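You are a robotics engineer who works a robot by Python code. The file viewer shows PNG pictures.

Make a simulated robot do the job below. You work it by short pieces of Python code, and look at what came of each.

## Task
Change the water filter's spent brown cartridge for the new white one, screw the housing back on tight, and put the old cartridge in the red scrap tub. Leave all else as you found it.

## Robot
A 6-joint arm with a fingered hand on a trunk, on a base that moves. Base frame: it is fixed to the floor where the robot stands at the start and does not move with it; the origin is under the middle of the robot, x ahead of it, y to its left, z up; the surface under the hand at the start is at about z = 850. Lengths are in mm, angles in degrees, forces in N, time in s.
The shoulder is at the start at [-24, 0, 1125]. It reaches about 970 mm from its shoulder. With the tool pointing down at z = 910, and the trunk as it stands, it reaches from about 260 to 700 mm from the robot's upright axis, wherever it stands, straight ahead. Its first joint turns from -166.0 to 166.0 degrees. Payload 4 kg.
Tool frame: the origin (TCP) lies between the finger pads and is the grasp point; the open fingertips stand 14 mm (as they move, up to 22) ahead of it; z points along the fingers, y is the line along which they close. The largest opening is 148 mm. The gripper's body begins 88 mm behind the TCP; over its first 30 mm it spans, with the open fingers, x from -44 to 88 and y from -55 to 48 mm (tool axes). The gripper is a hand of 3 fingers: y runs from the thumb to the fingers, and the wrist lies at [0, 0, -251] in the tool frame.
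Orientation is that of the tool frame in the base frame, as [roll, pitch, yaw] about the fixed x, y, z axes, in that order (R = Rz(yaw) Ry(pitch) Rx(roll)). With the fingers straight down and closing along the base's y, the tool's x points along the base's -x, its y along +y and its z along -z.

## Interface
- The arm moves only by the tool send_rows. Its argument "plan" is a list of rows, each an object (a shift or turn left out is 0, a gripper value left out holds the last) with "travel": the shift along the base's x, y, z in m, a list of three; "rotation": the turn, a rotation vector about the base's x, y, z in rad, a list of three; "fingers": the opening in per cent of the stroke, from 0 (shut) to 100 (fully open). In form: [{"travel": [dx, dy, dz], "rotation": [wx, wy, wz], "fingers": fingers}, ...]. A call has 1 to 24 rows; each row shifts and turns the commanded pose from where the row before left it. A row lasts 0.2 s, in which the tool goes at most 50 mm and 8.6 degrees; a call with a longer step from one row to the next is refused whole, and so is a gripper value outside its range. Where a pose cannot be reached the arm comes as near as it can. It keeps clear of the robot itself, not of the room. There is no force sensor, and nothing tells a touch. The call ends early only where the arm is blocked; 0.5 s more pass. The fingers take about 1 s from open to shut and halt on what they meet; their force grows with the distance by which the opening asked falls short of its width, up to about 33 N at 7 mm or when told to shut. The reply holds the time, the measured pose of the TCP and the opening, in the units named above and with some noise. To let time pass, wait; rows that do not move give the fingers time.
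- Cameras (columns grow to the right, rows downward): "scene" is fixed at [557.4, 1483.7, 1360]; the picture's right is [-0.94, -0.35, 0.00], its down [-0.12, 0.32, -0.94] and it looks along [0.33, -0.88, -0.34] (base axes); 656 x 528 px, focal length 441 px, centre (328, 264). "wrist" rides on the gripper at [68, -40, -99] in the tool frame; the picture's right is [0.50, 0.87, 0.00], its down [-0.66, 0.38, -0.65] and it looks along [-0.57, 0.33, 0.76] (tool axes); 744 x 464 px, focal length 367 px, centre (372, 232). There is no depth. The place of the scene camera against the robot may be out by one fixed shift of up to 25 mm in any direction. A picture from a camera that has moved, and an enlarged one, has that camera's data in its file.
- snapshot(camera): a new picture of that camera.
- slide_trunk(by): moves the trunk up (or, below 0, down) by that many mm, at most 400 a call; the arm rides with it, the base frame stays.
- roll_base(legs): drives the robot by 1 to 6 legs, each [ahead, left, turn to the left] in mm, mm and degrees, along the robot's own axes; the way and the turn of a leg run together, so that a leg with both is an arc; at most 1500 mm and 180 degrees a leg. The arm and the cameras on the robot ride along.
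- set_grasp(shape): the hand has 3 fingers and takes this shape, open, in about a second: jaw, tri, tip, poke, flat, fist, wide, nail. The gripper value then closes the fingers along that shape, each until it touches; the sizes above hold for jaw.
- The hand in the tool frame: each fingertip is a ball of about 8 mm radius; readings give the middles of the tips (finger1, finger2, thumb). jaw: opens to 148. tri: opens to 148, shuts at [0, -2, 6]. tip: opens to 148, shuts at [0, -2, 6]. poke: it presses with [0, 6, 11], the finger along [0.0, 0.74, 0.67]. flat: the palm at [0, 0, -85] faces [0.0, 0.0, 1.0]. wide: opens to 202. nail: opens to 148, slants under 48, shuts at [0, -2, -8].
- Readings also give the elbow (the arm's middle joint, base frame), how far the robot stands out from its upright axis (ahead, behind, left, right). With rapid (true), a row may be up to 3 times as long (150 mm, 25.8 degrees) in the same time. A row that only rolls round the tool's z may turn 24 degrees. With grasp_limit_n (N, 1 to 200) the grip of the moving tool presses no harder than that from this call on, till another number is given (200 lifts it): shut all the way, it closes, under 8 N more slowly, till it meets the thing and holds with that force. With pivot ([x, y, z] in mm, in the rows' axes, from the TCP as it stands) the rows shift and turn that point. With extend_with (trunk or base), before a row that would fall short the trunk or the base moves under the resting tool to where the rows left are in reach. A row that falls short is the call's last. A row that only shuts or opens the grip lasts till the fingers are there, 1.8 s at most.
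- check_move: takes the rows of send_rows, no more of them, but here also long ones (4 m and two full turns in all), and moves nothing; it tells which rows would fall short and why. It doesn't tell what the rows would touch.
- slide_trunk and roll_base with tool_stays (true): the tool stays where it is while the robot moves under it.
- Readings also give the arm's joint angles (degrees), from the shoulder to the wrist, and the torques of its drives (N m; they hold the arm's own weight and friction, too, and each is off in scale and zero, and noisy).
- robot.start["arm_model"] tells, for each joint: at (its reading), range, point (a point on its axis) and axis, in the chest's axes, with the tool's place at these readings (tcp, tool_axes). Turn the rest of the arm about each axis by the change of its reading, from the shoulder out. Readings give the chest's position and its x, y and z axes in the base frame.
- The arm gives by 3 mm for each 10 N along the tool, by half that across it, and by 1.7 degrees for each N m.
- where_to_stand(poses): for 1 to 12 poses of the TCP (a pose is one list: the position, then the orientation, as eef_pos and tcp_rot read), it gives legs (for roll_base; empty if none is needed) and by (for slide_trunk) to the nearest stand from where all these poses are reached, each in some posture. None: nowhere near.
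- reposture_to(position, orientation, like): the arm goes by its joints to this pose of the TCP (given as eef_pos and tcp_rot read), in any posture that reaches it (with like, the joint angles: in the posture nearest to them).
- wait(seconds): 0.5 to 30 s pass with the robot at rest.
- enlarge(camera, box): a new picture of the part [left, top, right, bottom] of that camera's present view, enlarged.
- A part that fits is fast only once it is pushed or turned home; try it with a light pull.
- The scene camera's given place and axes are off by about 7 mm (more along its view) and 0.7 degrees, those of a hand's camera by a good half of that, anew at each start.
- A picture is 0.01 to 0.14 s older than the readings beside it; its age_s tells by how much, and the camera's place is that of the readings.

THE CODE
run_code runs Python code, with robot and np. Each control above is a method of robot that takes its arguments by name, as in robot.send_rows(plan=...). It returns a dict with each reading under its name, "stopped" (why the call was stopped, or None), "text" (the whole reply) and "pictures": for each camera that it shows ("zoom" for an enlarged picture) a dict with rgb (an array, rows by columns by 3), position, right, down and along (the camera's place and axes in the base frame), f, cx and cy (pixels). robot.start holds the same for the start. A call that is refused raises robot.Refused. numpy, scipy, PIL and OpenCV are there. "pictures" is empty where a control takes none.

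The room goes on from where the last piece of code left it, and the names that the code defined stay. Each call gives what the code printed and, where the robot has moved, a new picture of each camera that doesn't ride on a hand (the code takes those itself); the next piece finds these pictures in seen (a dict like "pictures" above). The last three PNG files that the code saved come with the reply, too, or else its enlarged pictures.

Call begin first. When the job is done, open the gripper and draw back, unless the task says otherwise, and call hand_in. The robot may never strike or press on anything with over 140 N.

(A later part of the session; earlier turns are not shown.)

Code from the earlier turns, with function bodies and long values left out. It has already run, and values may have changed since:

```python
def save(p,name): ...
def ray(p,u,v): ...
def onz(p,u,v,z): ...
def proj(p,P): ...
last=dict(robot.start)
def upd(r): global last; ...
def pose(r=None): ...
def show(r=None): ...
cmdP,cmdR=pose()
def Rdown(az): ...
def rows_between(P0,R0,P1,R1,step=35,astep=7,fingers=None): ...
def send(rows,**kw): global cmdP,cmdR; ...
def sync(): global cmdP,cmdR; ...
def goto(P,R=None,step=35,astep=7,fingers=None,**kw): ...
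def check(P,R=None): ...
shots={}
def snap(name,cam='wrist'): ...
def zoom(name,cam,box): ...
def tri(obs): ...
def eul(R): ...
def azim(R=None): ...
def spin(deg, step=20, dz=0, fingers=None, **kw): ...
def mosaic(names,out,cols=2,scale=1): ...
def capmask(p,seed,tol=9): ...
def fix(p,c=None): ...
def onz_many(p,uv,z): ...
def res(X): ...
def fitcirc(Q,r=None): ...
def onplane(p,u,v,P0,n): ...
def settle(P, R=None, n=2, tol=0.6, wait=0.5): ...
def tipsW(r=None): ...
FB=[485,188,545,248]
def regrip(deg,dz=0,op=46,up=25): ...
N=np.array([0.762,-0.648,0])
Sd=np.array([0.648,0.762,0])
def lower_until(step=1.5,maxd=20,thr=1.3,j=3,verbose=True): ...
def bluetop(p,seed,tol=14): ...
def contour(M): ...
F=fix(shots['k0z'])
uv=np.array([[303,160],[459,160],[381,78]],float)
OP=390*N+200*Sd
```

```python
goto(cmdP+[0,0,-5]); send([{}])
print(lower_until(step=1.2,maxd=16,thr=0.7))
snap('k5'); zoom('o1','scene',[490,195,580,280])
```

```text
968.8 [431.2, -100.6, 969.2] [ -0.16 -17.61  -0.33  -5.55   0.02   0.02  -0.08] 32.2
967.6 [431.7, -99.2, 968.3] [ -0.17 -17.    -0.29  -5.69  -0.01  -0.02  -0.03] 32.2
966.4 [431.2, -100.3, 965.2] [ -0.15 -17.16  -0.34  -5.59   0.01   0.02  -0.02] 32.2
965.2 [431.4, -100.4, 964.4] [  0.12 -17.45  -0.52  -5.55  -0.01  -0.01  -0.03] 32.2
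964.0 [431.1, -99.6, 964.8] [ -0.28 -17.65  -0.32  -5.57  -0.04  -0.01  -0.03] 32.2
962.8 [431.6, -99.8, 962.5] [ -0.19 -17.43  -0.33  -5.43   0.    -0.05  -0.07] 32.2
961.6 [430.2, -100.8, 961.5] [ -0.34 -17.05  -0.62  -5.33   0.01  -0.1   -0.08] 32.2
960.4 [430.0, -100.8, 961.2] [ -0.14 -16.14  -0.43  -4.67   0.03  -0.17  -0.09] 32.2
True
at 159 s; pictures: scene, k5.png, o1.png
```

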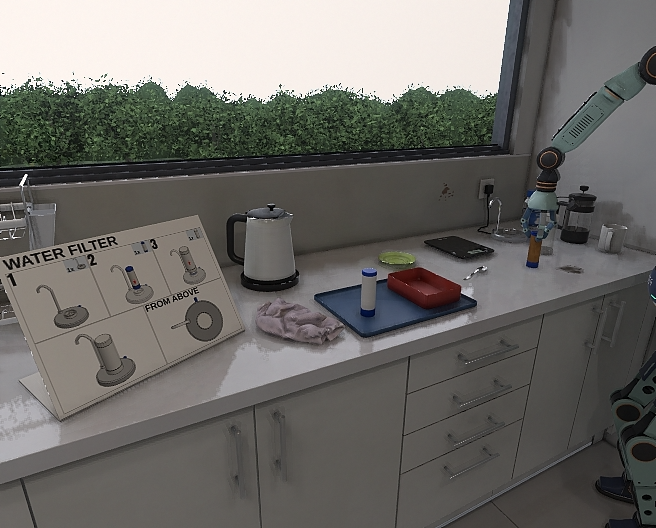

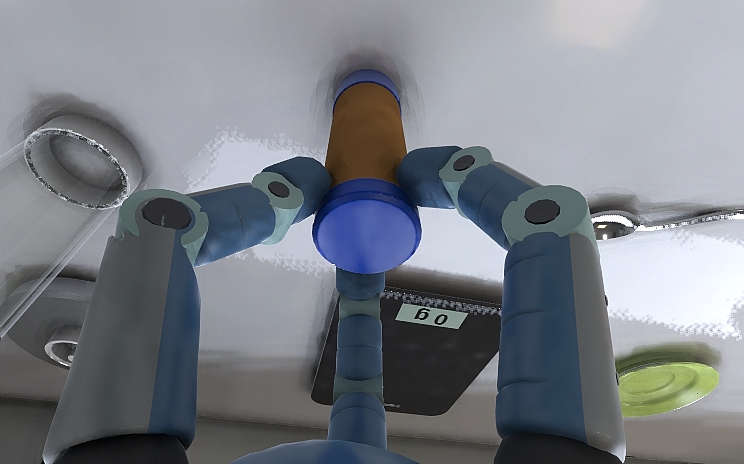

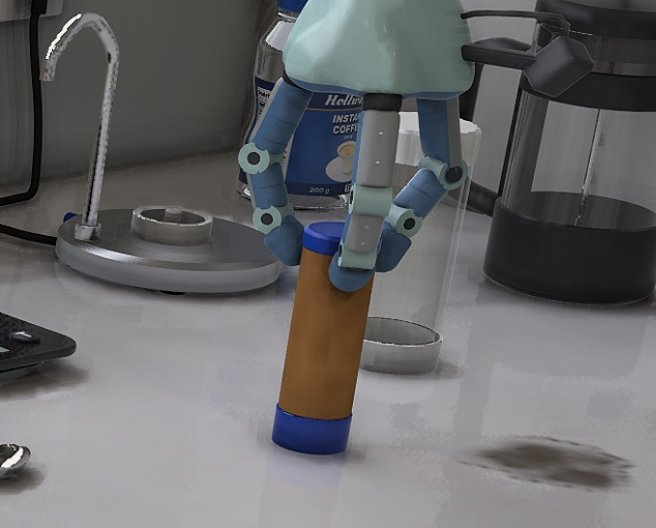

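```python
send([{'fingers':21}]); send([{'fingers':25}]); send([{'fingers':31}]); send([{'fingers':42}]); show()
snap('k6')
goto(cmdP+[0,0,60],step=10); show(); snap('k7'); 
goto([cmdP[0],cmdP[1],1085],step=20)
zoom('o2','scene',[490,195,580,280])
goto([505.7,-434.7,1070],step=25); show()
goto([505.7,-434.7,1000],step=15); send([{},{}]); show()
snap('e0'); zoom('e0z','wrist',[280,0,450,130])
```

```text
t 161.9 pos [431.3, -100.7, 959.7] rot [-179.7, 0.0, 123.4] w 61.7 q [12.9, 26.3, 0.0, 115.1, 1.2, 35.0, -47.3] tq [0.06, -16.78, -0.5, -5.05, 0.0, -0.05, -0.04] stop None
t 163.5 pos [429.8, -100.0, 1021.2] rot [-179.7, 0.0, 123.4] w 62.0 q [13.0, 19.7, 0.0, 113.3, 1.0, 43.4, -47.1] tq [-0.61, -15.87, -0.27, -6.21, -0.06, 0.07, 0.0] stop None
t 167.8 pos [510.4, -434.4, 1070.2] rot [-179.7, -0.2, 123.4] w 62.0 q [40.7, 52.2, 0.0, 46.1, 2.4, 78.9, -74.5] tq [0.16, -25.22, -0.46, -7.48, -0.11, -0.01, 0.01] stop None
t 169.7 pos [509.3, -434.7, 1001.2] rot [-179.7, 0.0, 123.4] w 62.0 q [40.4, 54.8, 0.0, 52.6, 2.4, 69.7, -74.6] tq [0.64, -24.77, -0.53, -7.39, -0.04, -0.01, -0.04] stop None
at 170 s; pictures: scene, o2.png, e0.png, e0z.png
```

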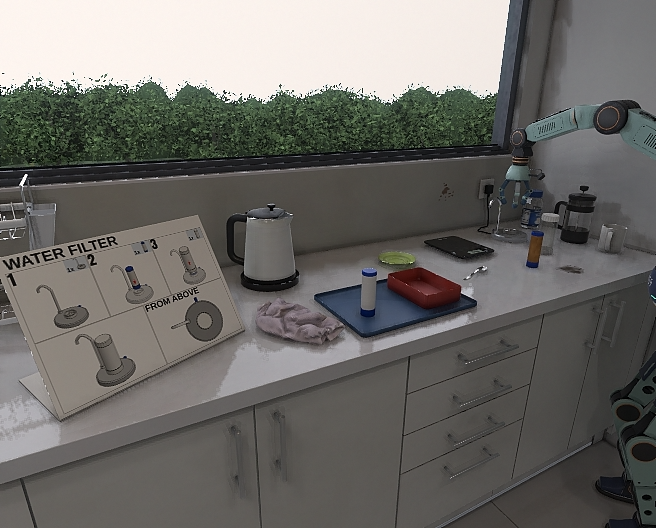

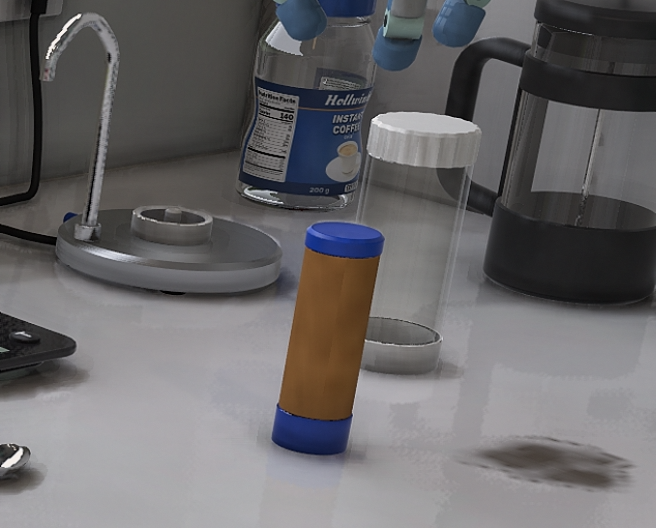

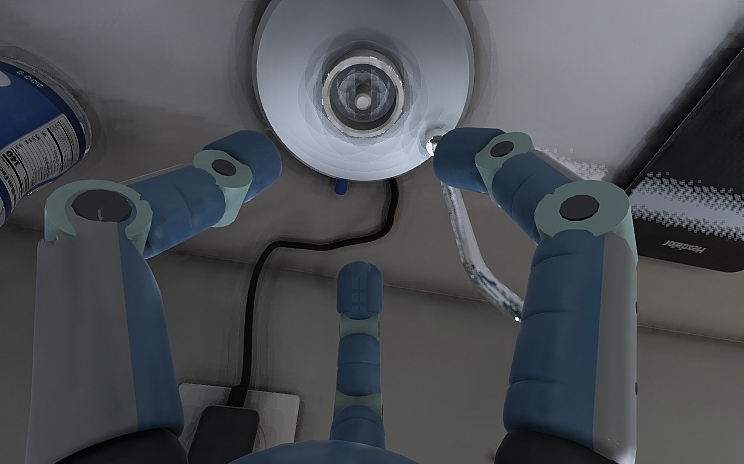

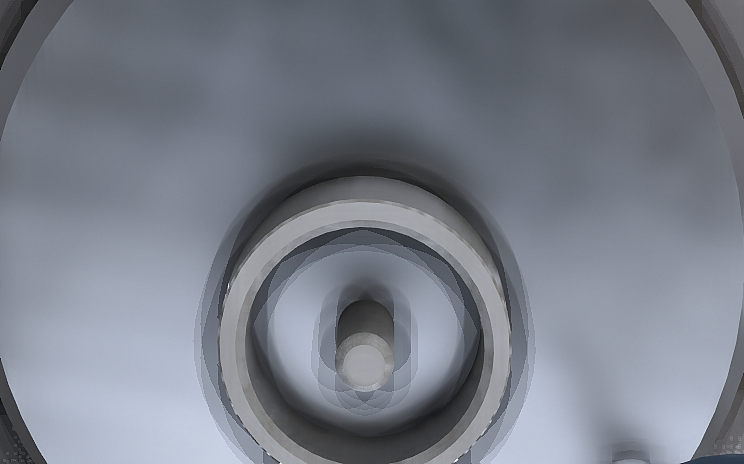

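```python
F=fix(shots['e0z'])
for z in (884,888,892): print('spigot',onz(F,364,362,z).round(1))
ring=np.array([[220,343],[511,343],[364,200],[262,245],[467,245]],float)
for z in (882,886): print('collar',fitcirc(onz_many(F,ring,z)).round(1))
goto([505.7,-434.7,1110],step=20)
goto([380,60,1200],Rdown(110),step=30,fingers=100); show()
snap('r0')
spin(25); show()
goto([300,100,1250],step=30); snap('r1')
```

```text
spigot [ 510.6 -435.7  884. ]
spigot [ 509.3 -434.9  888. ]
spigot [ 508.  -434.2  892. ]
collar [ 510.6 -435.4   24.6]
collar [ 509.3 -434.6   24.2]
t 175.4 pos [383.8, 60.3, 1199.1] rot [-179.8, 0.2, -159.6] w 146.1 q [-9.4, -0.8, 0.0, 108.3, -0.9, 68.4, -100.7] tq [-0.51, -10.41, -0.6, -7.86, -0.02, 0.1, -0.07] stop None
t 176.1 pos [384.2, 60.7, 1199.2] rot [-179.9, 0.3, -134.7] w 146.1 q [-9.3, -0.7, 0.0, 108.2, -0.7, 68.4, -125.8] tq [-0.03, -9.8, 0.08, -7.79, -0.03, 0.04, -0.03] stop None
at 177 s; pictures: scene, r0.png, r1.png
```

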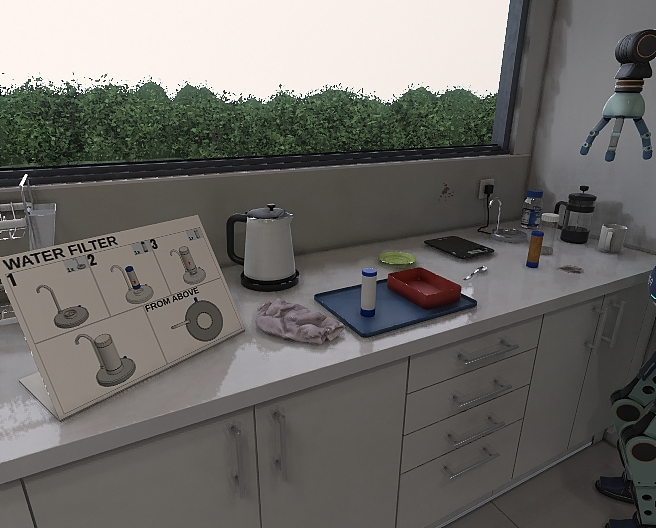

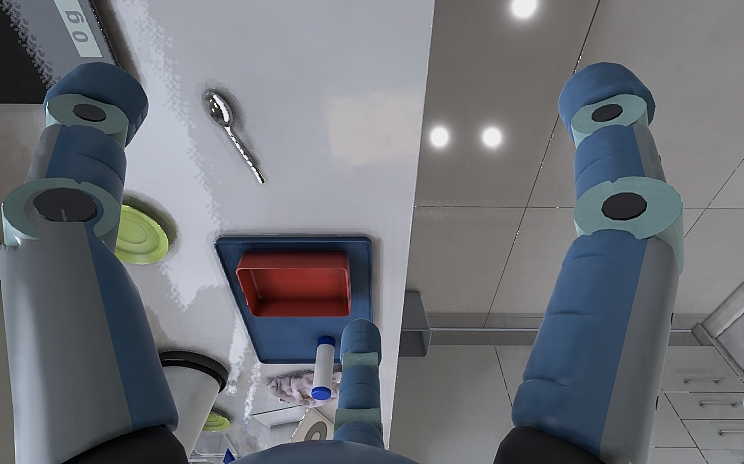

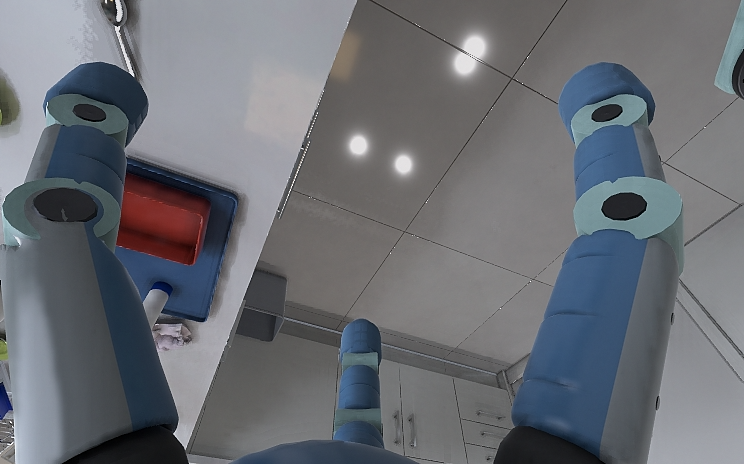

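```python
F=fix(shots['r0'])
def ns(P): return (round(float(P@N)),round(float(P@Sd)))
for n,(u,v,z) in dict(cbase=(326,343,853),ctop=(321,393,972),t1=(237,268,900),t2=(349,268,900),t3=(350,316,900),t4=(251,316,900),edge=(420,150,850),bin=(428,300,0),wall=(600,332,0)).items():
    P=onz(F,u,v,z); print(n,P.round(),ns(P))
F1=fix(shots['r1'])
P=onz(F1,680,285,0); print('opp wall',P.round(),ns(P))
CP0=onz(F,321,393,972)
r=robot.where_to_stand(poses=[[CP0[0],CP0[1],z]+eul(Rdown(90)) for z in (960,1100)]); print(r['text'])
```

```text
cbase [851. 484. 853.] (334, 920)
ctop [837. 473. 972.] (332, 903)
t1 [758. 191. 900.] (453, 637)
t2 [621. 303. 900.] (277, 633)
t3 [702. 398. 900.] (277, 758)
t4 [840. 285. 900.] (455, 762)
edge [429. 228. 850.] (179, 451)
bin [1108. 1457.    0.] (-100, 1828)
wall [ 460. 2381.    0.] (-1193, 2112)
opp wall [-1007.  1954.     0.] (-2034, 836)
legs: [[300.0, 375.0, 0.0]]
by: 0.0
at 177 s; pictures: scene
```

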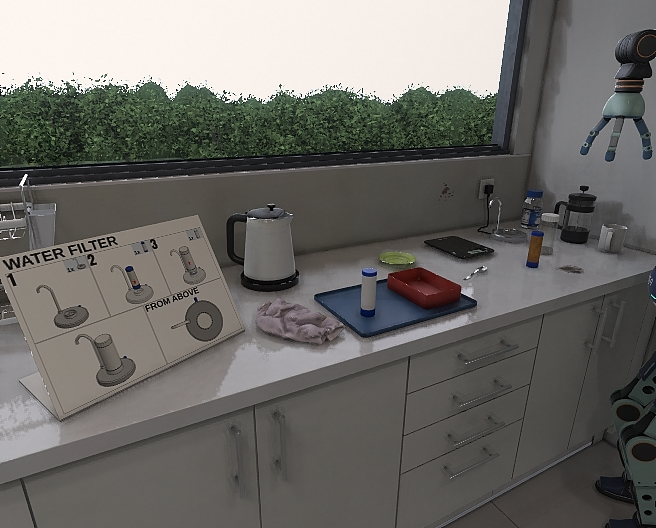

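```python
r=upd(robot.roll_base(legs=[[-20,69,0],[279,328,0]])); print(r['text']); sync()
```

```text
time: 181.9
eef_pos: [561.6, 503.7, 1251.7]
tcp_rot: [-179.9, 0.2, -134.3]
width: 146.1
shape: jaw
fingertips: [[70.0, 41.2, 5.8], [-70.9, 40.8, 6.1], [-0.1, -81.9, 5.2]]
joint angles: [-19.3, -12.6, 0.0, 112.1, -1.4, 76.6, -115.6]
joint torques: [-0.21, -6.86, -0.4, -7.47, 0.01, -0.11, -0.07]
elbow: [235.4, 382.4, 1543.4]
trunk travel left (down, up): [-316.0, 1.0]
robot x, y, heading: [258.0, 404.1, 0.6]
stands out: [375.0, 260.0, 354.0, 260.0]
chest position: [221.2, 399.6, 1170.6]
chest axes: [[0.9976, 0.0084, -0.0682], [-0.0084, 1.0, 0.0002], [0.0682, 0.0003, 0.9977]]
at 182 s; pictures: scene
```

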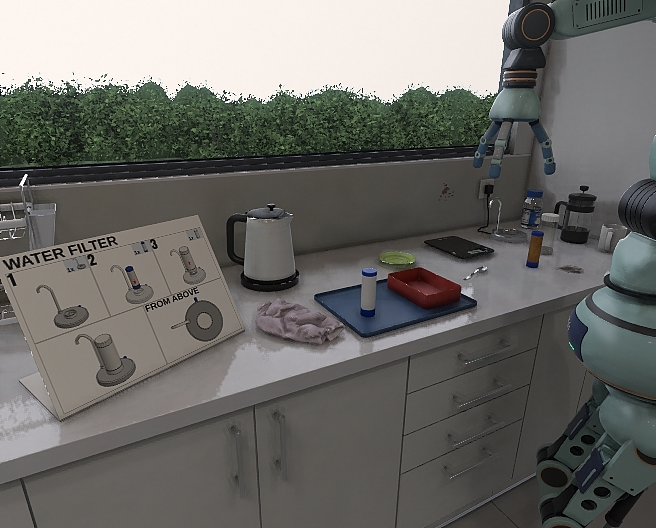

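```python
goto([780,470,1150],Rdown(90),step=30,fingers=42)
goto([843,478,1045],Rdown(90),step=22); send([{},{}]); show()
snap('n0')
spin(33-90); send([{},{}]); show(); snap('n1')
zoom('t0','scene',[310,200,450,330])
```

```text
t 186.1 pos [841.3, 478.2, 1045.3] rot [179.8, -0.1, -179.8] w 62.6 q [-7.0, 36.9, 0.0, 77.8, -0.3, 61.4, -82.5] tq [-0.59, -21.9, -0.31, -6.98, -0.06, -0.05, -0.03] stop None
t 187.7 pos [842.1, 478.9, 1046.0] rot [-180.0, 0.0, 123.0] w 62.6 q [-7.1, 37.0, 0.0, 77.4, -0.5, 61.8, -25.2] tq [-0.61, -21.38, -0.49, -6.98, 0.01, -0.02, -0.05] stop None
at 188 s; pictures: scene, n0.png, n1.png, t0.png
```

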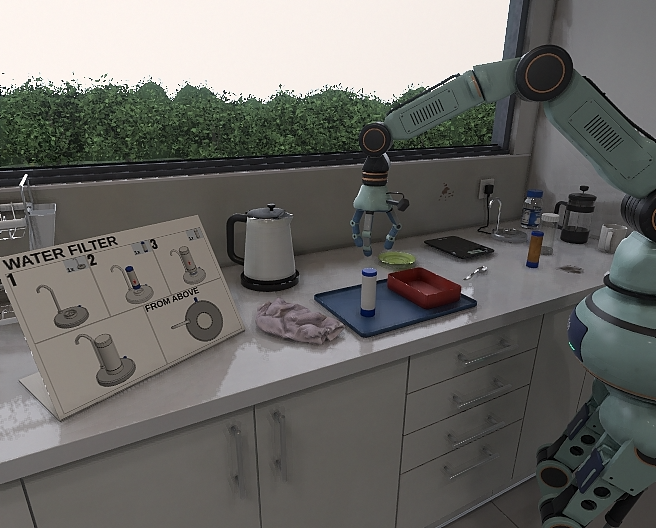

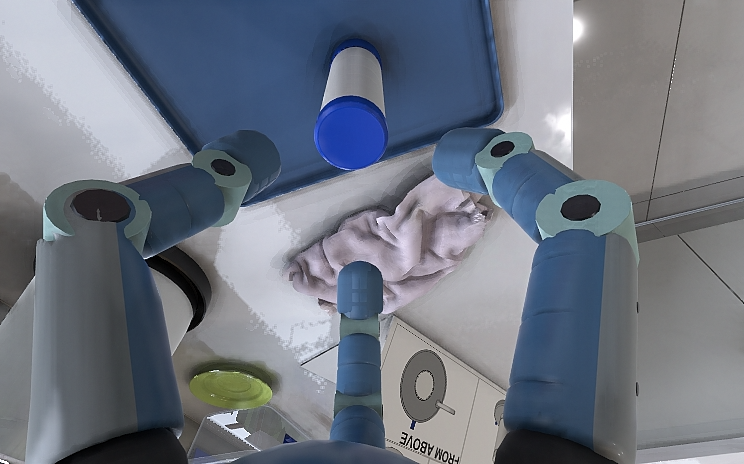

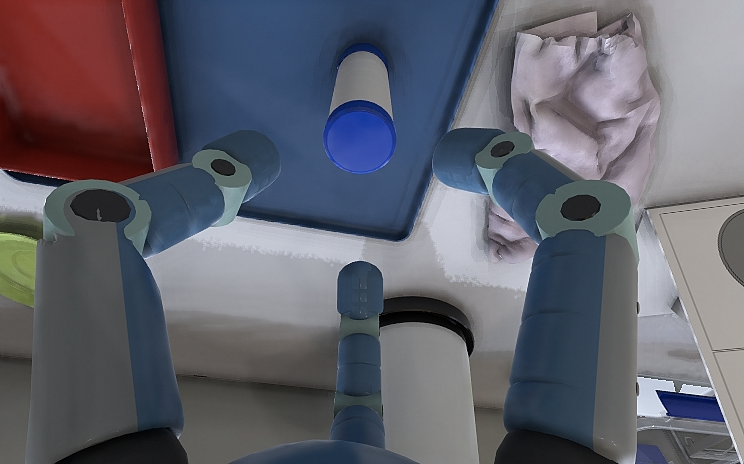

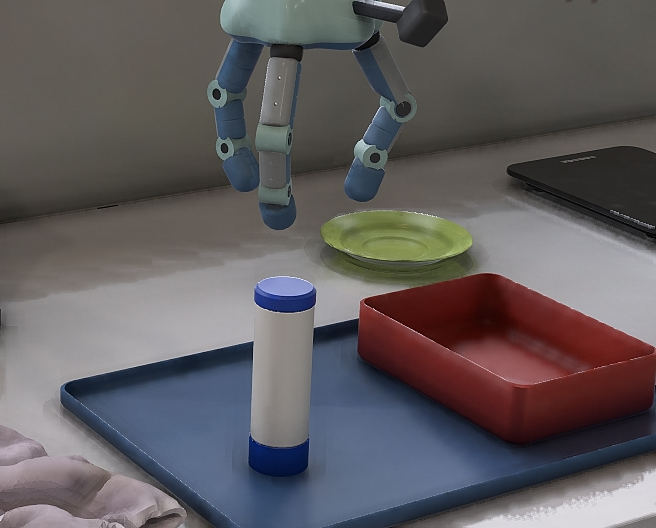

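```python
P,e=tri([(fix(shots['n0']),351,139),(fix(shots['n1']),358.7,142)]); print(P,e)
print(tri([(fix(shots['k0']),360,136.5),(fix(shots['k1']),357.5,229)]))
for z in (970,974,978): print(z,onz(fix(shots['n0']),351,139,z).round(1),onz(fix(shots['n1']),358.7,142,z).round(1))
NP=P.copy()
goto(cmdP+[NP[0]-842,NP[1]-478.5,-45],step=12); send([{},{}]); show(); snap('n2')
```

```text
[847.62566547 474.4534648  975.08985176] [array([-0.3,  0.5]), array([-0.2, -0.6])]
(array([ 508.79178891, -434.99610125,  989.65454118]), [array([-1.4, -0. ]), array([ 1.9, -0. ])])
970 [849.6 475.5 970. ] [850.2 473.1 970. ]
974 [847.8 474.7 974. ] [848.4 474.1 974. ]
978 [846.  473.8 978. ] [846.7 475.2 978. ]
t 189.3 pos [846.8, 473.7, 1000.9] rot [-179.9, -0.1, 123.0] w 62.6 q [-6.6, 40.7, 0.0, 78.5, -0.5, 57.0, -25.7] tq [-0.63, -22.03, -0.56, -6.97, 0.04, 0.01, -0.05] stop None
at 189 s; pictures: scene, n2.png
```

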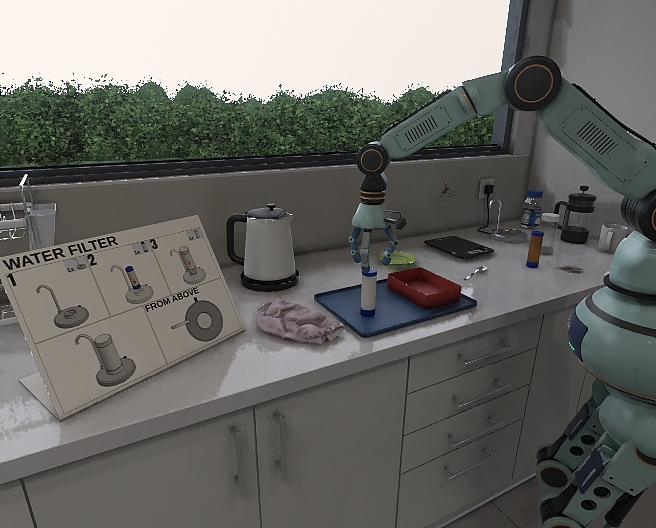

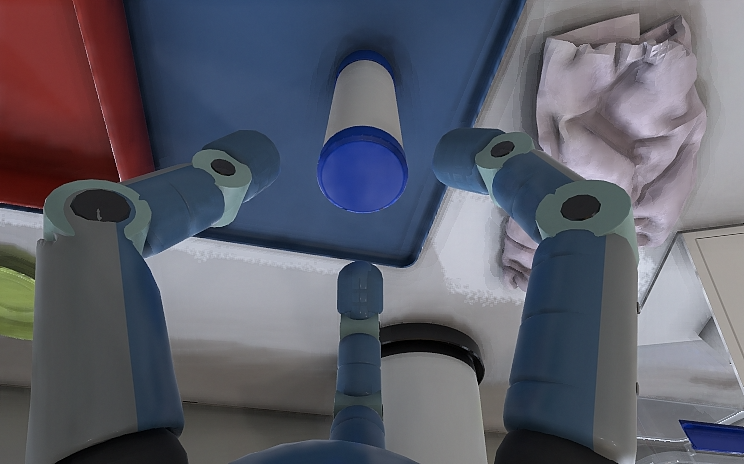

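```python
print(tri([(fix(shots['n0']),351,139),(fix(shots['n1']),358.7,142),(fix(shots['n2']),362.7,176)]))
goto(cmdP+[0.5,0.5,-36],step=10); send([{},{}]); show(); snap('n3')
send([{'fingers':30}]); 
send([{'fingers':0}],grasp_limit_n=5); send([{},{},{}]); show(); print(last['fingertips']); snap('n4')
send([{'fingers':0},{},{},{}],grasp_limit_n=22); show(); print(last['fingertips']); snap('n5')
mosaic(['n3','n4','n5'],'m.png')
zoom('t1','scene',[320,235,430,325])
```

```text
(array([847.73536715, 474.52734623, 972.42375221]), [array([-0.1, -1.6]), array([ 0.1, -2.8]), array([1.3, 4.6])])
t 191.0 pos [848.6, 473.7, 965.8] rot [-179.9, -0.1, 123.0] w 62.6 q [-6.6, 43.9, 0.0, 79.0, -0.5, 53.3, -25.7] tq [-0.47, -22.87, -0.33, -6.76, -0.03, 0.0, -0.01] stop None
t 194.0 pos [848.5, 473.7, 965.8] rot [-179.9, -0.1, 123.0] w 29.9 q [-6.6, 43.9, 0.0, 79.0, -0.5, 53.3, -25.7] tq [-0.55, -22.47, -0.39, -6.79, -0.03, -0.06, -0.06] stop None
[[21.4, 13.3, 7.7], [-19.3, 10.9, 6.2], [0.6, -23.7, 6.1]]
t 194.9 pos [848.6, 473.7, 965.4] rot [-179.9, -0.1, 123.0] w 29.2 q [-6.6, 43.9, 0.0, 79.0, -0.5, 53.3, -25.7] tq [-0.7, -23.0, -0.63, -7.04, 0.02, -0.03, -0.05] stop None
[[20.9, 13.2, 5.5], [-17.7, 11.2, 6.1], [-0.2, -22.6, 6.6]]
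at 195 s; pictures: scene, n5.png, m.png, t1.png
```

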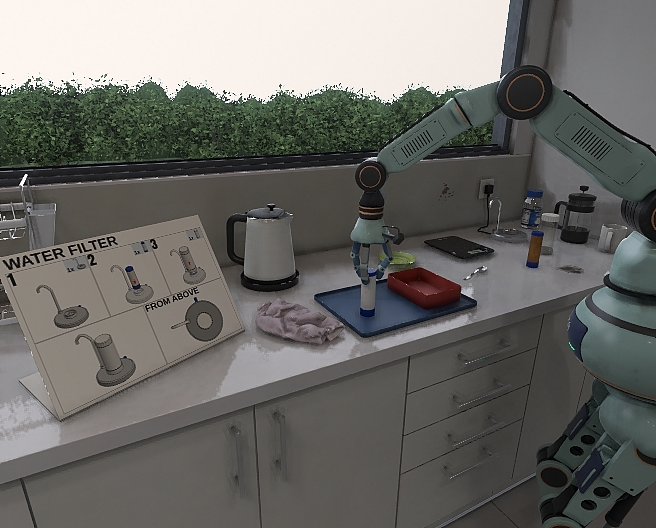

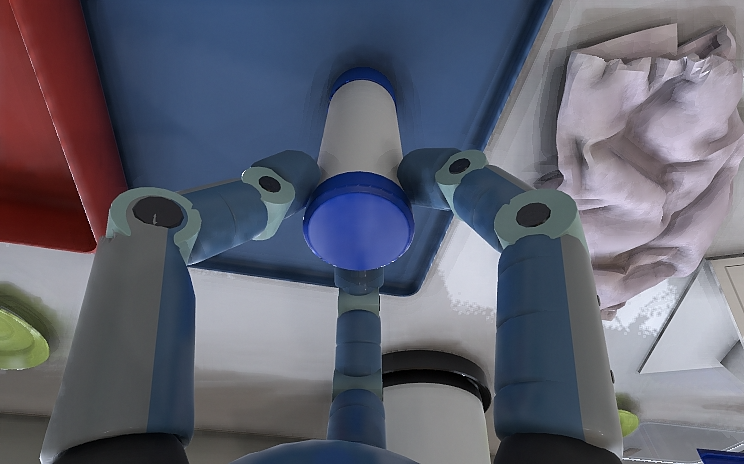

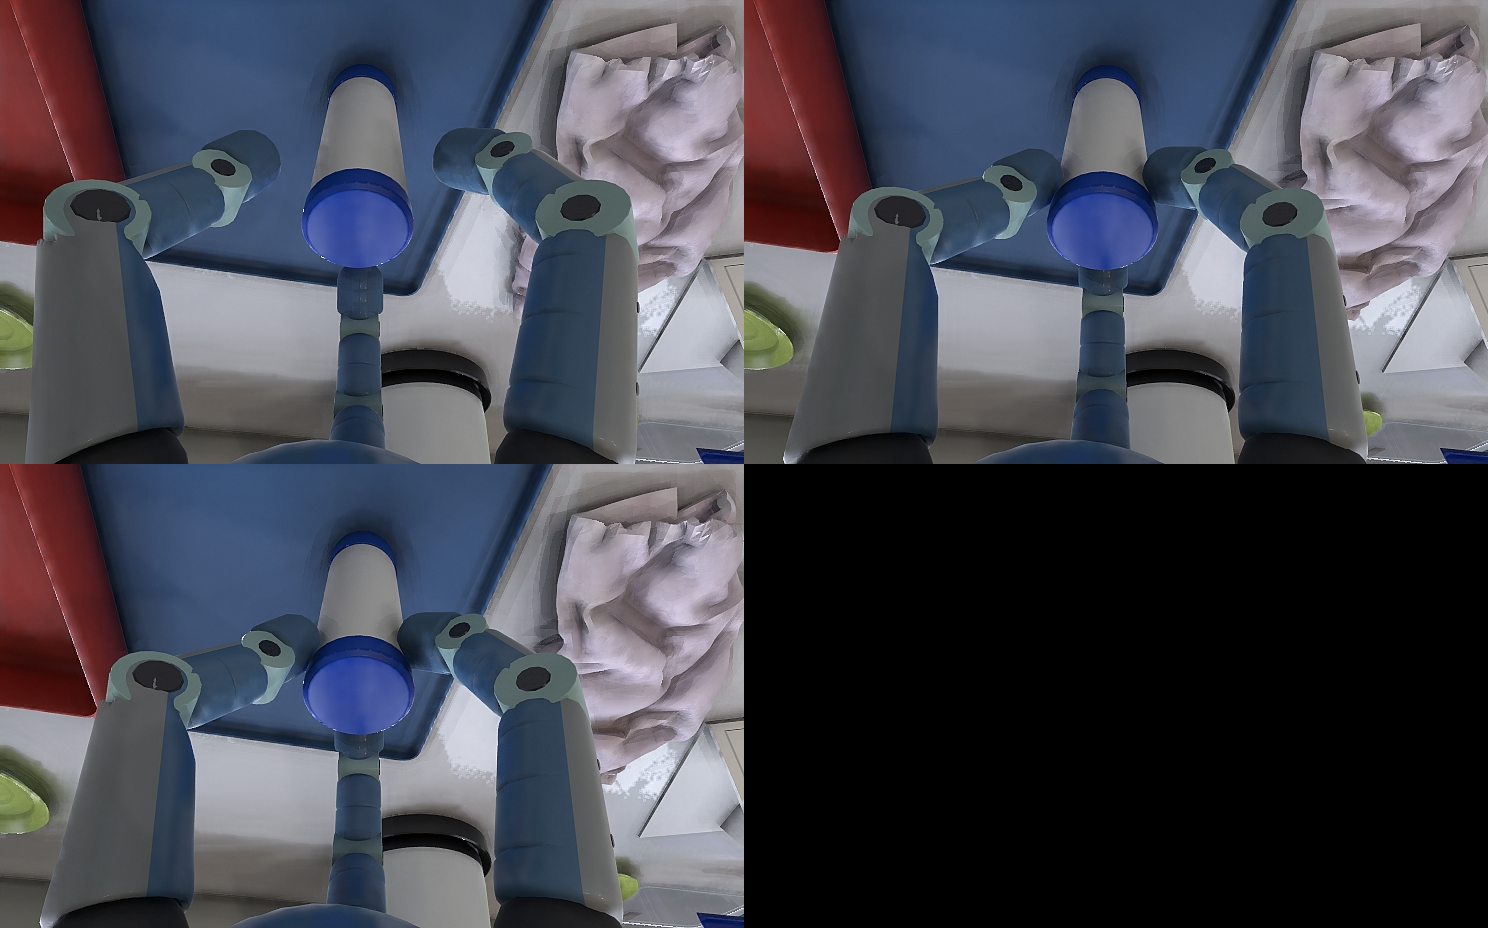

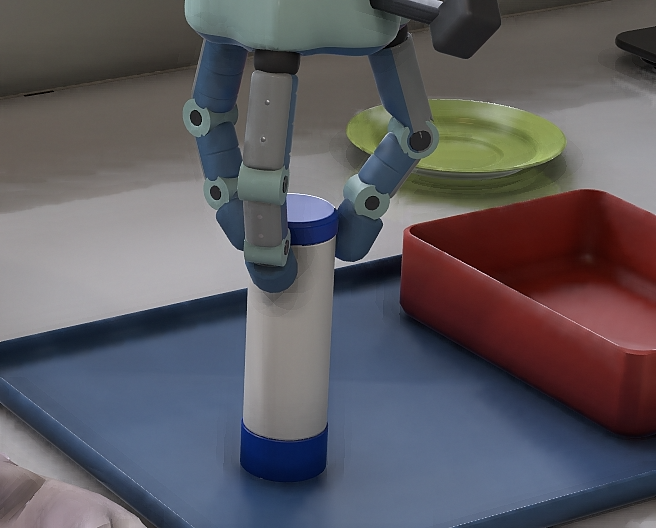

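```python
goto(cmdP+[0,0,20],step=5); show(); snap('n6')
goto(cmdP+[0,0,120],step=20)
goto([258+390,404,1200],step=25); show(); snap('n7')
x,y,h=last['robot x, y, heading']
def leg_to(tx,ty,th=0):
    x,y,h=last['robot x, y, heading']; c,s=np.cos(np.radians(h)),np.sin(np.radians(h)); d=np.array([tx-x,ty-y])
    return [c*d[0]+s*d[1],-s*d[0]+c*d[1],th-h]
r=upd(robot.roll_base(legs=[leg_to(-25,62,0)])); print(r['text']); sync()
```

```text
t 196.1 pos [849.0, 474.4, 983.5] rot [-179.9, -0.1, 123.0] w 29.9 q [-6.7, 42.3, 0.0, 78.6, -0.5, 55.3, -25.6] tq [-0.68, -23.15, -0.49, -7.55, 0.03, 0.07, -0.08] stop None
t 200.3 pos [647.2, 404.3, 1201.3] rot [-180.0, 0.0, 123.0] w 30.1 q [-0.1, -0.6, 0.0, 107.8, 0.0, 68.9, -32.5] tq [-1.01, -10.82, -0.56, -8.05, -0.06, 0.05, -0.04] stop None
time: 204.1
eef_pos: [360.5, 65.2, 1200.0]
tcp_rot: [-179.9, -0.1, 122.2]
width: 30.0
shape: jaw
fingertips: [[20.9, 13.2, 5.5], [-17.8, 11.1, 4.6], [-0.2, -22.6, 6.6]]
joint angles: [-0.1, -0.6, 0.0, 107.7, 0.0, 69.0, -32.5]
joint torques: [-0.33, -11.63, -0.27, -8.22, 0.02, 0.0, -0.08]
elbow: [23.3, 65.9, 1539.3]
trunk travel left (down, up): [-316.0, 1.0]
robot x, y, heading: [-26.8, 65.8, 0.0]
stands out: [449.0, 260.0, 354.0, 260.0]
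chest position: [-66.0, 67.3, 1171.9]
chest axes: [[0.9977, -0.0059, -0.0681], [0.006, 1.0, 0.0003], [0.0681, -0.0007, 0.9977]]
at 204 s; pictures: scene, n6.png, n7.png
```

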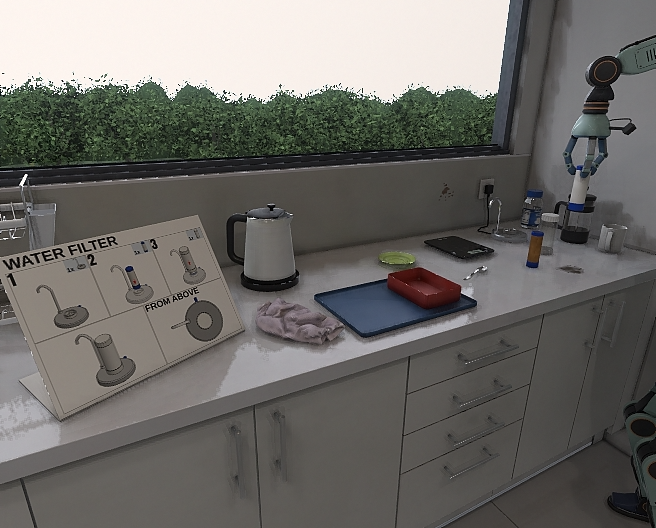

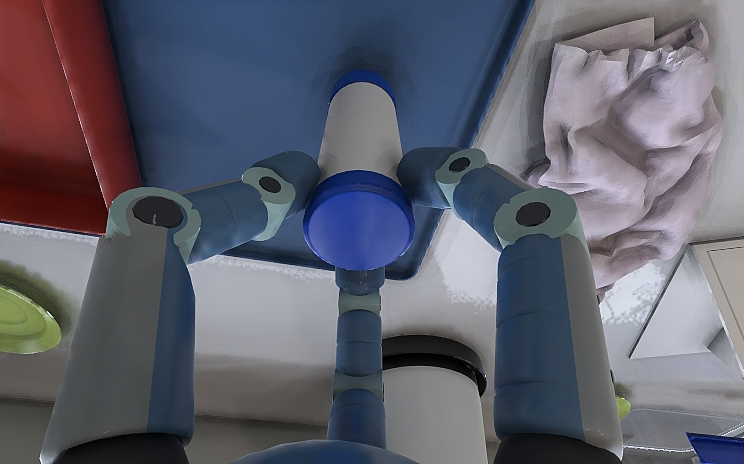

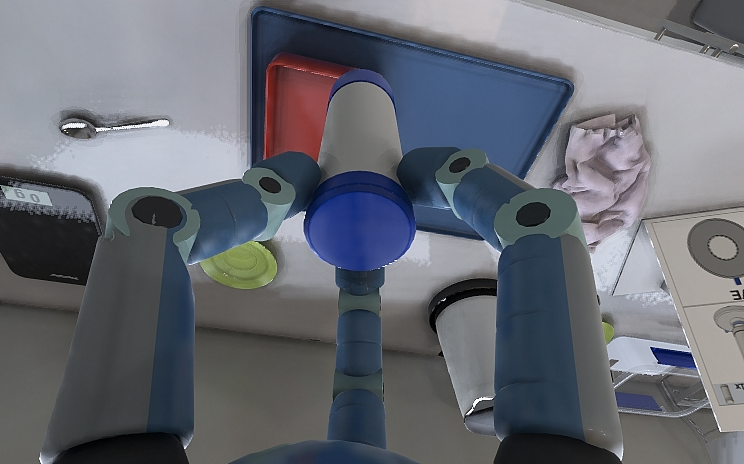

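```python
r=upd(robot.roll_base(legs=[leg_to(0,-2,0)])); print(r['text']); sync()
print(check([509.3,-434.7,1160],Rdown(33)))
```

```text
time: 205.9
eef_pos: [386.7, -0.7, 1200.3]
tcp_rot: [-179.9, -0.1, 122.2]
width: 30.1
shape: jaw
fingertips: [[20.9, 13.2, 5.5], [-17.8, 11.1, 4.6], [-0.2, -22.6, 6.6]]
joint angles: [-0.1, -0.6, 0.0, 107.7, 0.0, 69.0, -32.5]
joint torques: [-0.63, -10.98, -0.18, -8.08, -0.07, 0.0, -0.04]
elbow: [49.3, 0.5, 1539.2]
trunk travel left (down, up): [-316.0, 1.0]
robot x, y, heading: [-0.6, 1.1, -0.2]
stands out: [450.0, 260.0, 355.0, 260.0]
chest position: [-38.6, 0.4, 1170.9]
chest axes: [[0.9976, -0.006, -0.0683], [0.006, 1.0, -0.0002], [0.0683, -0.0002, 0.9977]]
every row is in reach
fingertips at the last pose, as now bent (base frame): [[509.0, -411.0, 1154.0], [528.0, -445.0, 1155.0], [490.0, -448.0, 1154.0]]
at 206 s; pictures: scene
```

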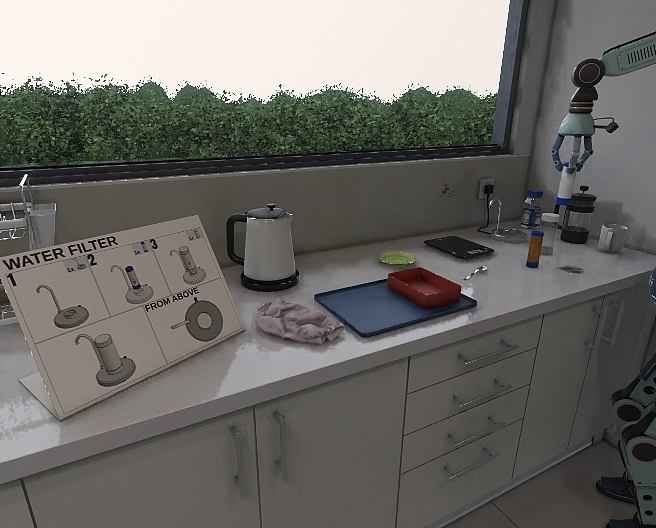

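```python
goto([440,-330,1170],Rdown(33),step=25)
goto([509.3,-434.7,1150],Rdown(33),step=20); show()
goto([509.3,-434.7,1025],step=15); 
print(settle([509.3,-434.7,1025])); show(); print(cmdP)
snap('i0'); zoom('i0z','wrist',[280,0,450,130]); zoom('f16','scene',FB)
mosaic(['f15','f16'],'m.png')
```

```text
t 211.3 pos [509.9, -436.5, 1148.9] rot [-179.9, 0.1, 122.8] w 30.0 q [40.6, 53.8, 0.0, 30.0, 2.4, 93.2, -73.5] tq [0.85, -25.75, -0.47, -7.82, -0.02, 0.01, 0.01] stop None
[-0.63333333 -1.8        -0.9       ]
t 217.1 pos [509.4, -434.5, 1025.9] rot [-179.9, 0.1, 122.8] w 30.1 q [40.0, 53.7, 0.0, 50.5, 2.5, 72.7, -73.9] tq [0.58, -26.38, -0.52, -8.0, -0.04, -0.04, -0.05] stop None
[ 509.73333333 -432.33333333 1025.46666667]
at 217 s; pictures: scene, i0z.png, f16.png, m.png
```

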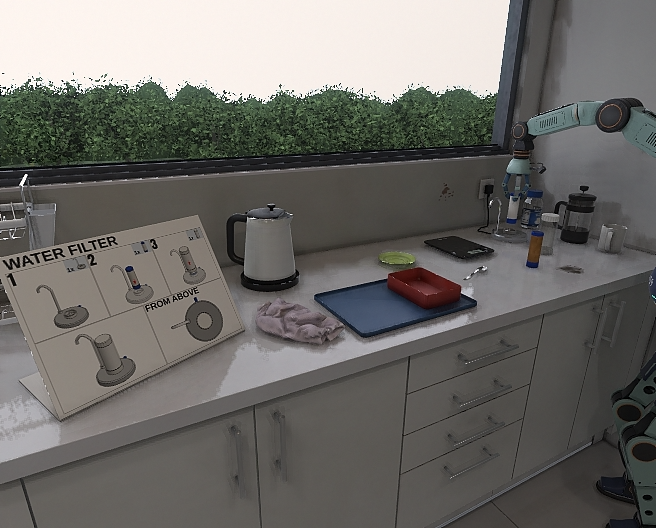

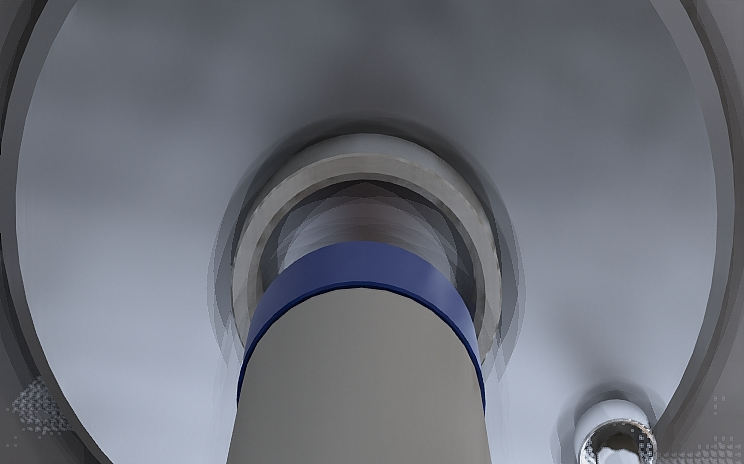

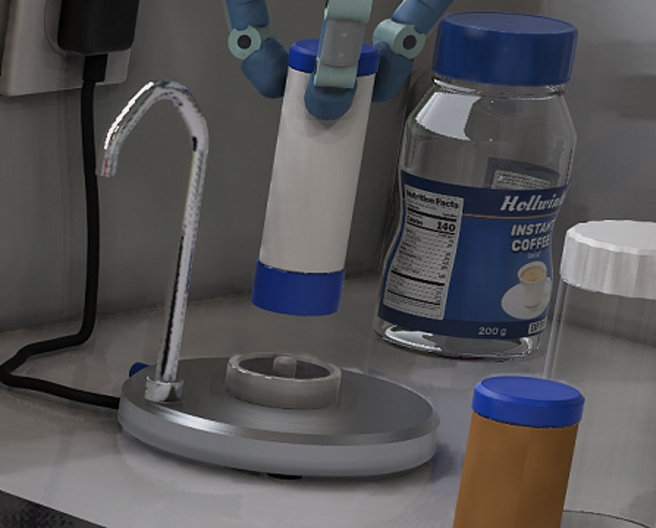

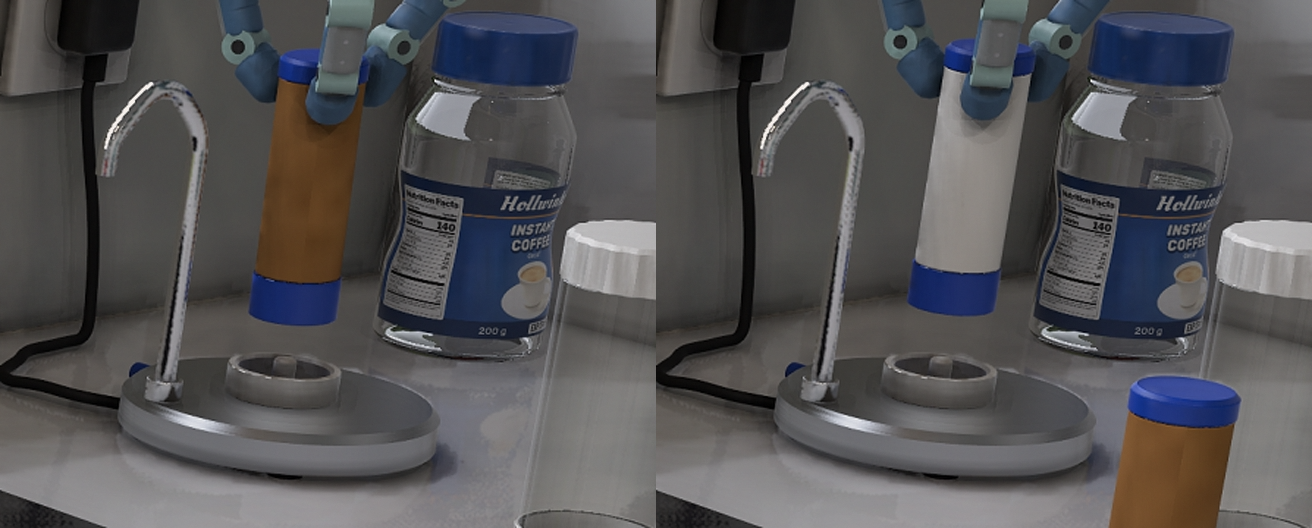

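```python
F=fix(shots['i0z'])
ring=np.array([[232,283],[502,283],[367,153],[271,196],[463,196]],float)
print('collar',fitcirc(onz_many(F,ring,886)).round(1))
im=shots['i0z']['rgb'].astype(int); M=(im[...,2]-im[...,0]>35)&(im[...,2]-im[...,1]>28)
us=np.arange(275,452,8); edge=np.array([[u,np.argmax(M[:,u])] for u in us],float); print(edge[::4].tolist())
zb=pose()[0][2]-(984.5-874)
for z in (zb-3,zb,zb+3): print(z,fitcirc(onz_many(F,edge,z)).round(1),fitcirc(onz_many(F,edge,z),r=18).round(1))
```

```text
collar [ 509.4 -435.1   24.4]
[[275.0, 281.0], [307.0, 254.0], [339.0, 243.0], [371.0, 242.0], [403.0, 249.0], [435.0, 268.0]]
912.4000000000001 [ 509.8 -435.9   18.9] [ 508.9 -435.4   25. ]
915.4000000000001 [ 508.8 -435.3   18.6] [ 508.1 -435.    25. ]
918.4000000000001 [ 507.8 -434.7   18.4] [ 507.4 -434.5   25. ]
at 217 s; pictures: none, as the robot has not moved
```

```python
goto(cmdP+[0.7,0,-21],step=5); send([{},{}]); show()
zoom('i1z','wrist',[280,0,450,130]); zoom('f17','scene',FB)
print(lower_until(step=1.5,maxd=27,thr=1.0))
zoom('i2z','wrist',[280,0,450,130]); zoom('f18','scene',FB)
mosaic(['i1z','i2z'],'m2.png'); mosaic(['f13','f17','f18'],'m.png',cols=3)
```

```text
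t 219.5 pos [509.8, -434.4, 1004.8] rot [-179.9, 0.1, 122.8] w 30.1 q [39.9, 54.9, 0.0, 51.7, 2.5, 70.3, -73.8] tq [0.87, -25.82, -0.63, -8.0, -0.03, 0.01, -0.05] stop None
1003.0 [510.0, -432.7, 1001.3] [  0.67 -26.    -0.41  -8.05  -0.05  -0.04  -0.06] 30.4
1001.5 [511.0, -433.4, 1000.4] [  0.72 -25.87  -0.51  -7.88  -0.05  -0.02  -0.03] 30.4
1000.0 [509.4, -432.9, 998.6] [  0.7  -25.76  -0.59  -7.86  -0.03  -0.02  -0.04] 30.4
998.5 [510.4, -434.3, 997.9] [  0.98 -25.97  -0.44  -8.13  -0.05  -0.01  -0.04] 30.4
997.0 [510.6, -432.8, 995.4] [  0.75 -26.13  -0.58  -8.13   0.02   0.04  -0.05] 30.5
995.5 [510.7, -433.5, 994.8] [  0.5  -25.89  -0.42  -7.86   0.03  -0.06  -0.03] 30.6
994.0 [509.9, -434.9, 993.3] [  0.51 -26.07  -0.61  -7.9    0.05  -0.02  -0.03] 30.6
992.5 [510.6, -434.3, 992.7] [  0.4  -26.01  -0.29  -8.     0.07  -0.01  -0.03] 30.4
991.0 [510.3, -434.7, 991.1] [  0.56 -26.13  -0.48  -8.02   0.07   0.03  -0.04] 30.4
989.5 [510.3, -434.8, 990.7] [  0.74 -26.07  -0.43  -7.83   0.06  -0.08   0.  ] 30.4
988.0 [511.1, -435.0, 988.4] [  0.84 -25.97  -0.33  -7.86   0.04  -0.1   -0.05] 30.4
986.5 [510.9, -434.1, 986.7] [  0.74 -26.26  -0.56  -7.99   0.05  -0.07  -0.04] 30.4
985.0 [510.6, -433.8, 983.8] [  0.34 -26.05  -0.41  -7.97   0.1   -0.01  -0.05] 30.4
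983.5 [509.7, -432.8, 984.0] [  0.72 -26.26  -0.56  -7.92  -0.04   0.02  -0.03] 30.4
982.0 [509.4, -434.1, 982.4] [  0.8  -25.42  -0.56  -7.74  -0.04   0.03  -0.04] 30.4
980.5 [509.7, -433.2, 982.6] [  0.12 -23.43  -0.57  -6.15   0.07   0.19  -0.05] 30.4
True
at 242 s; pictures: scene, f18.png, m2.png, m.png
```

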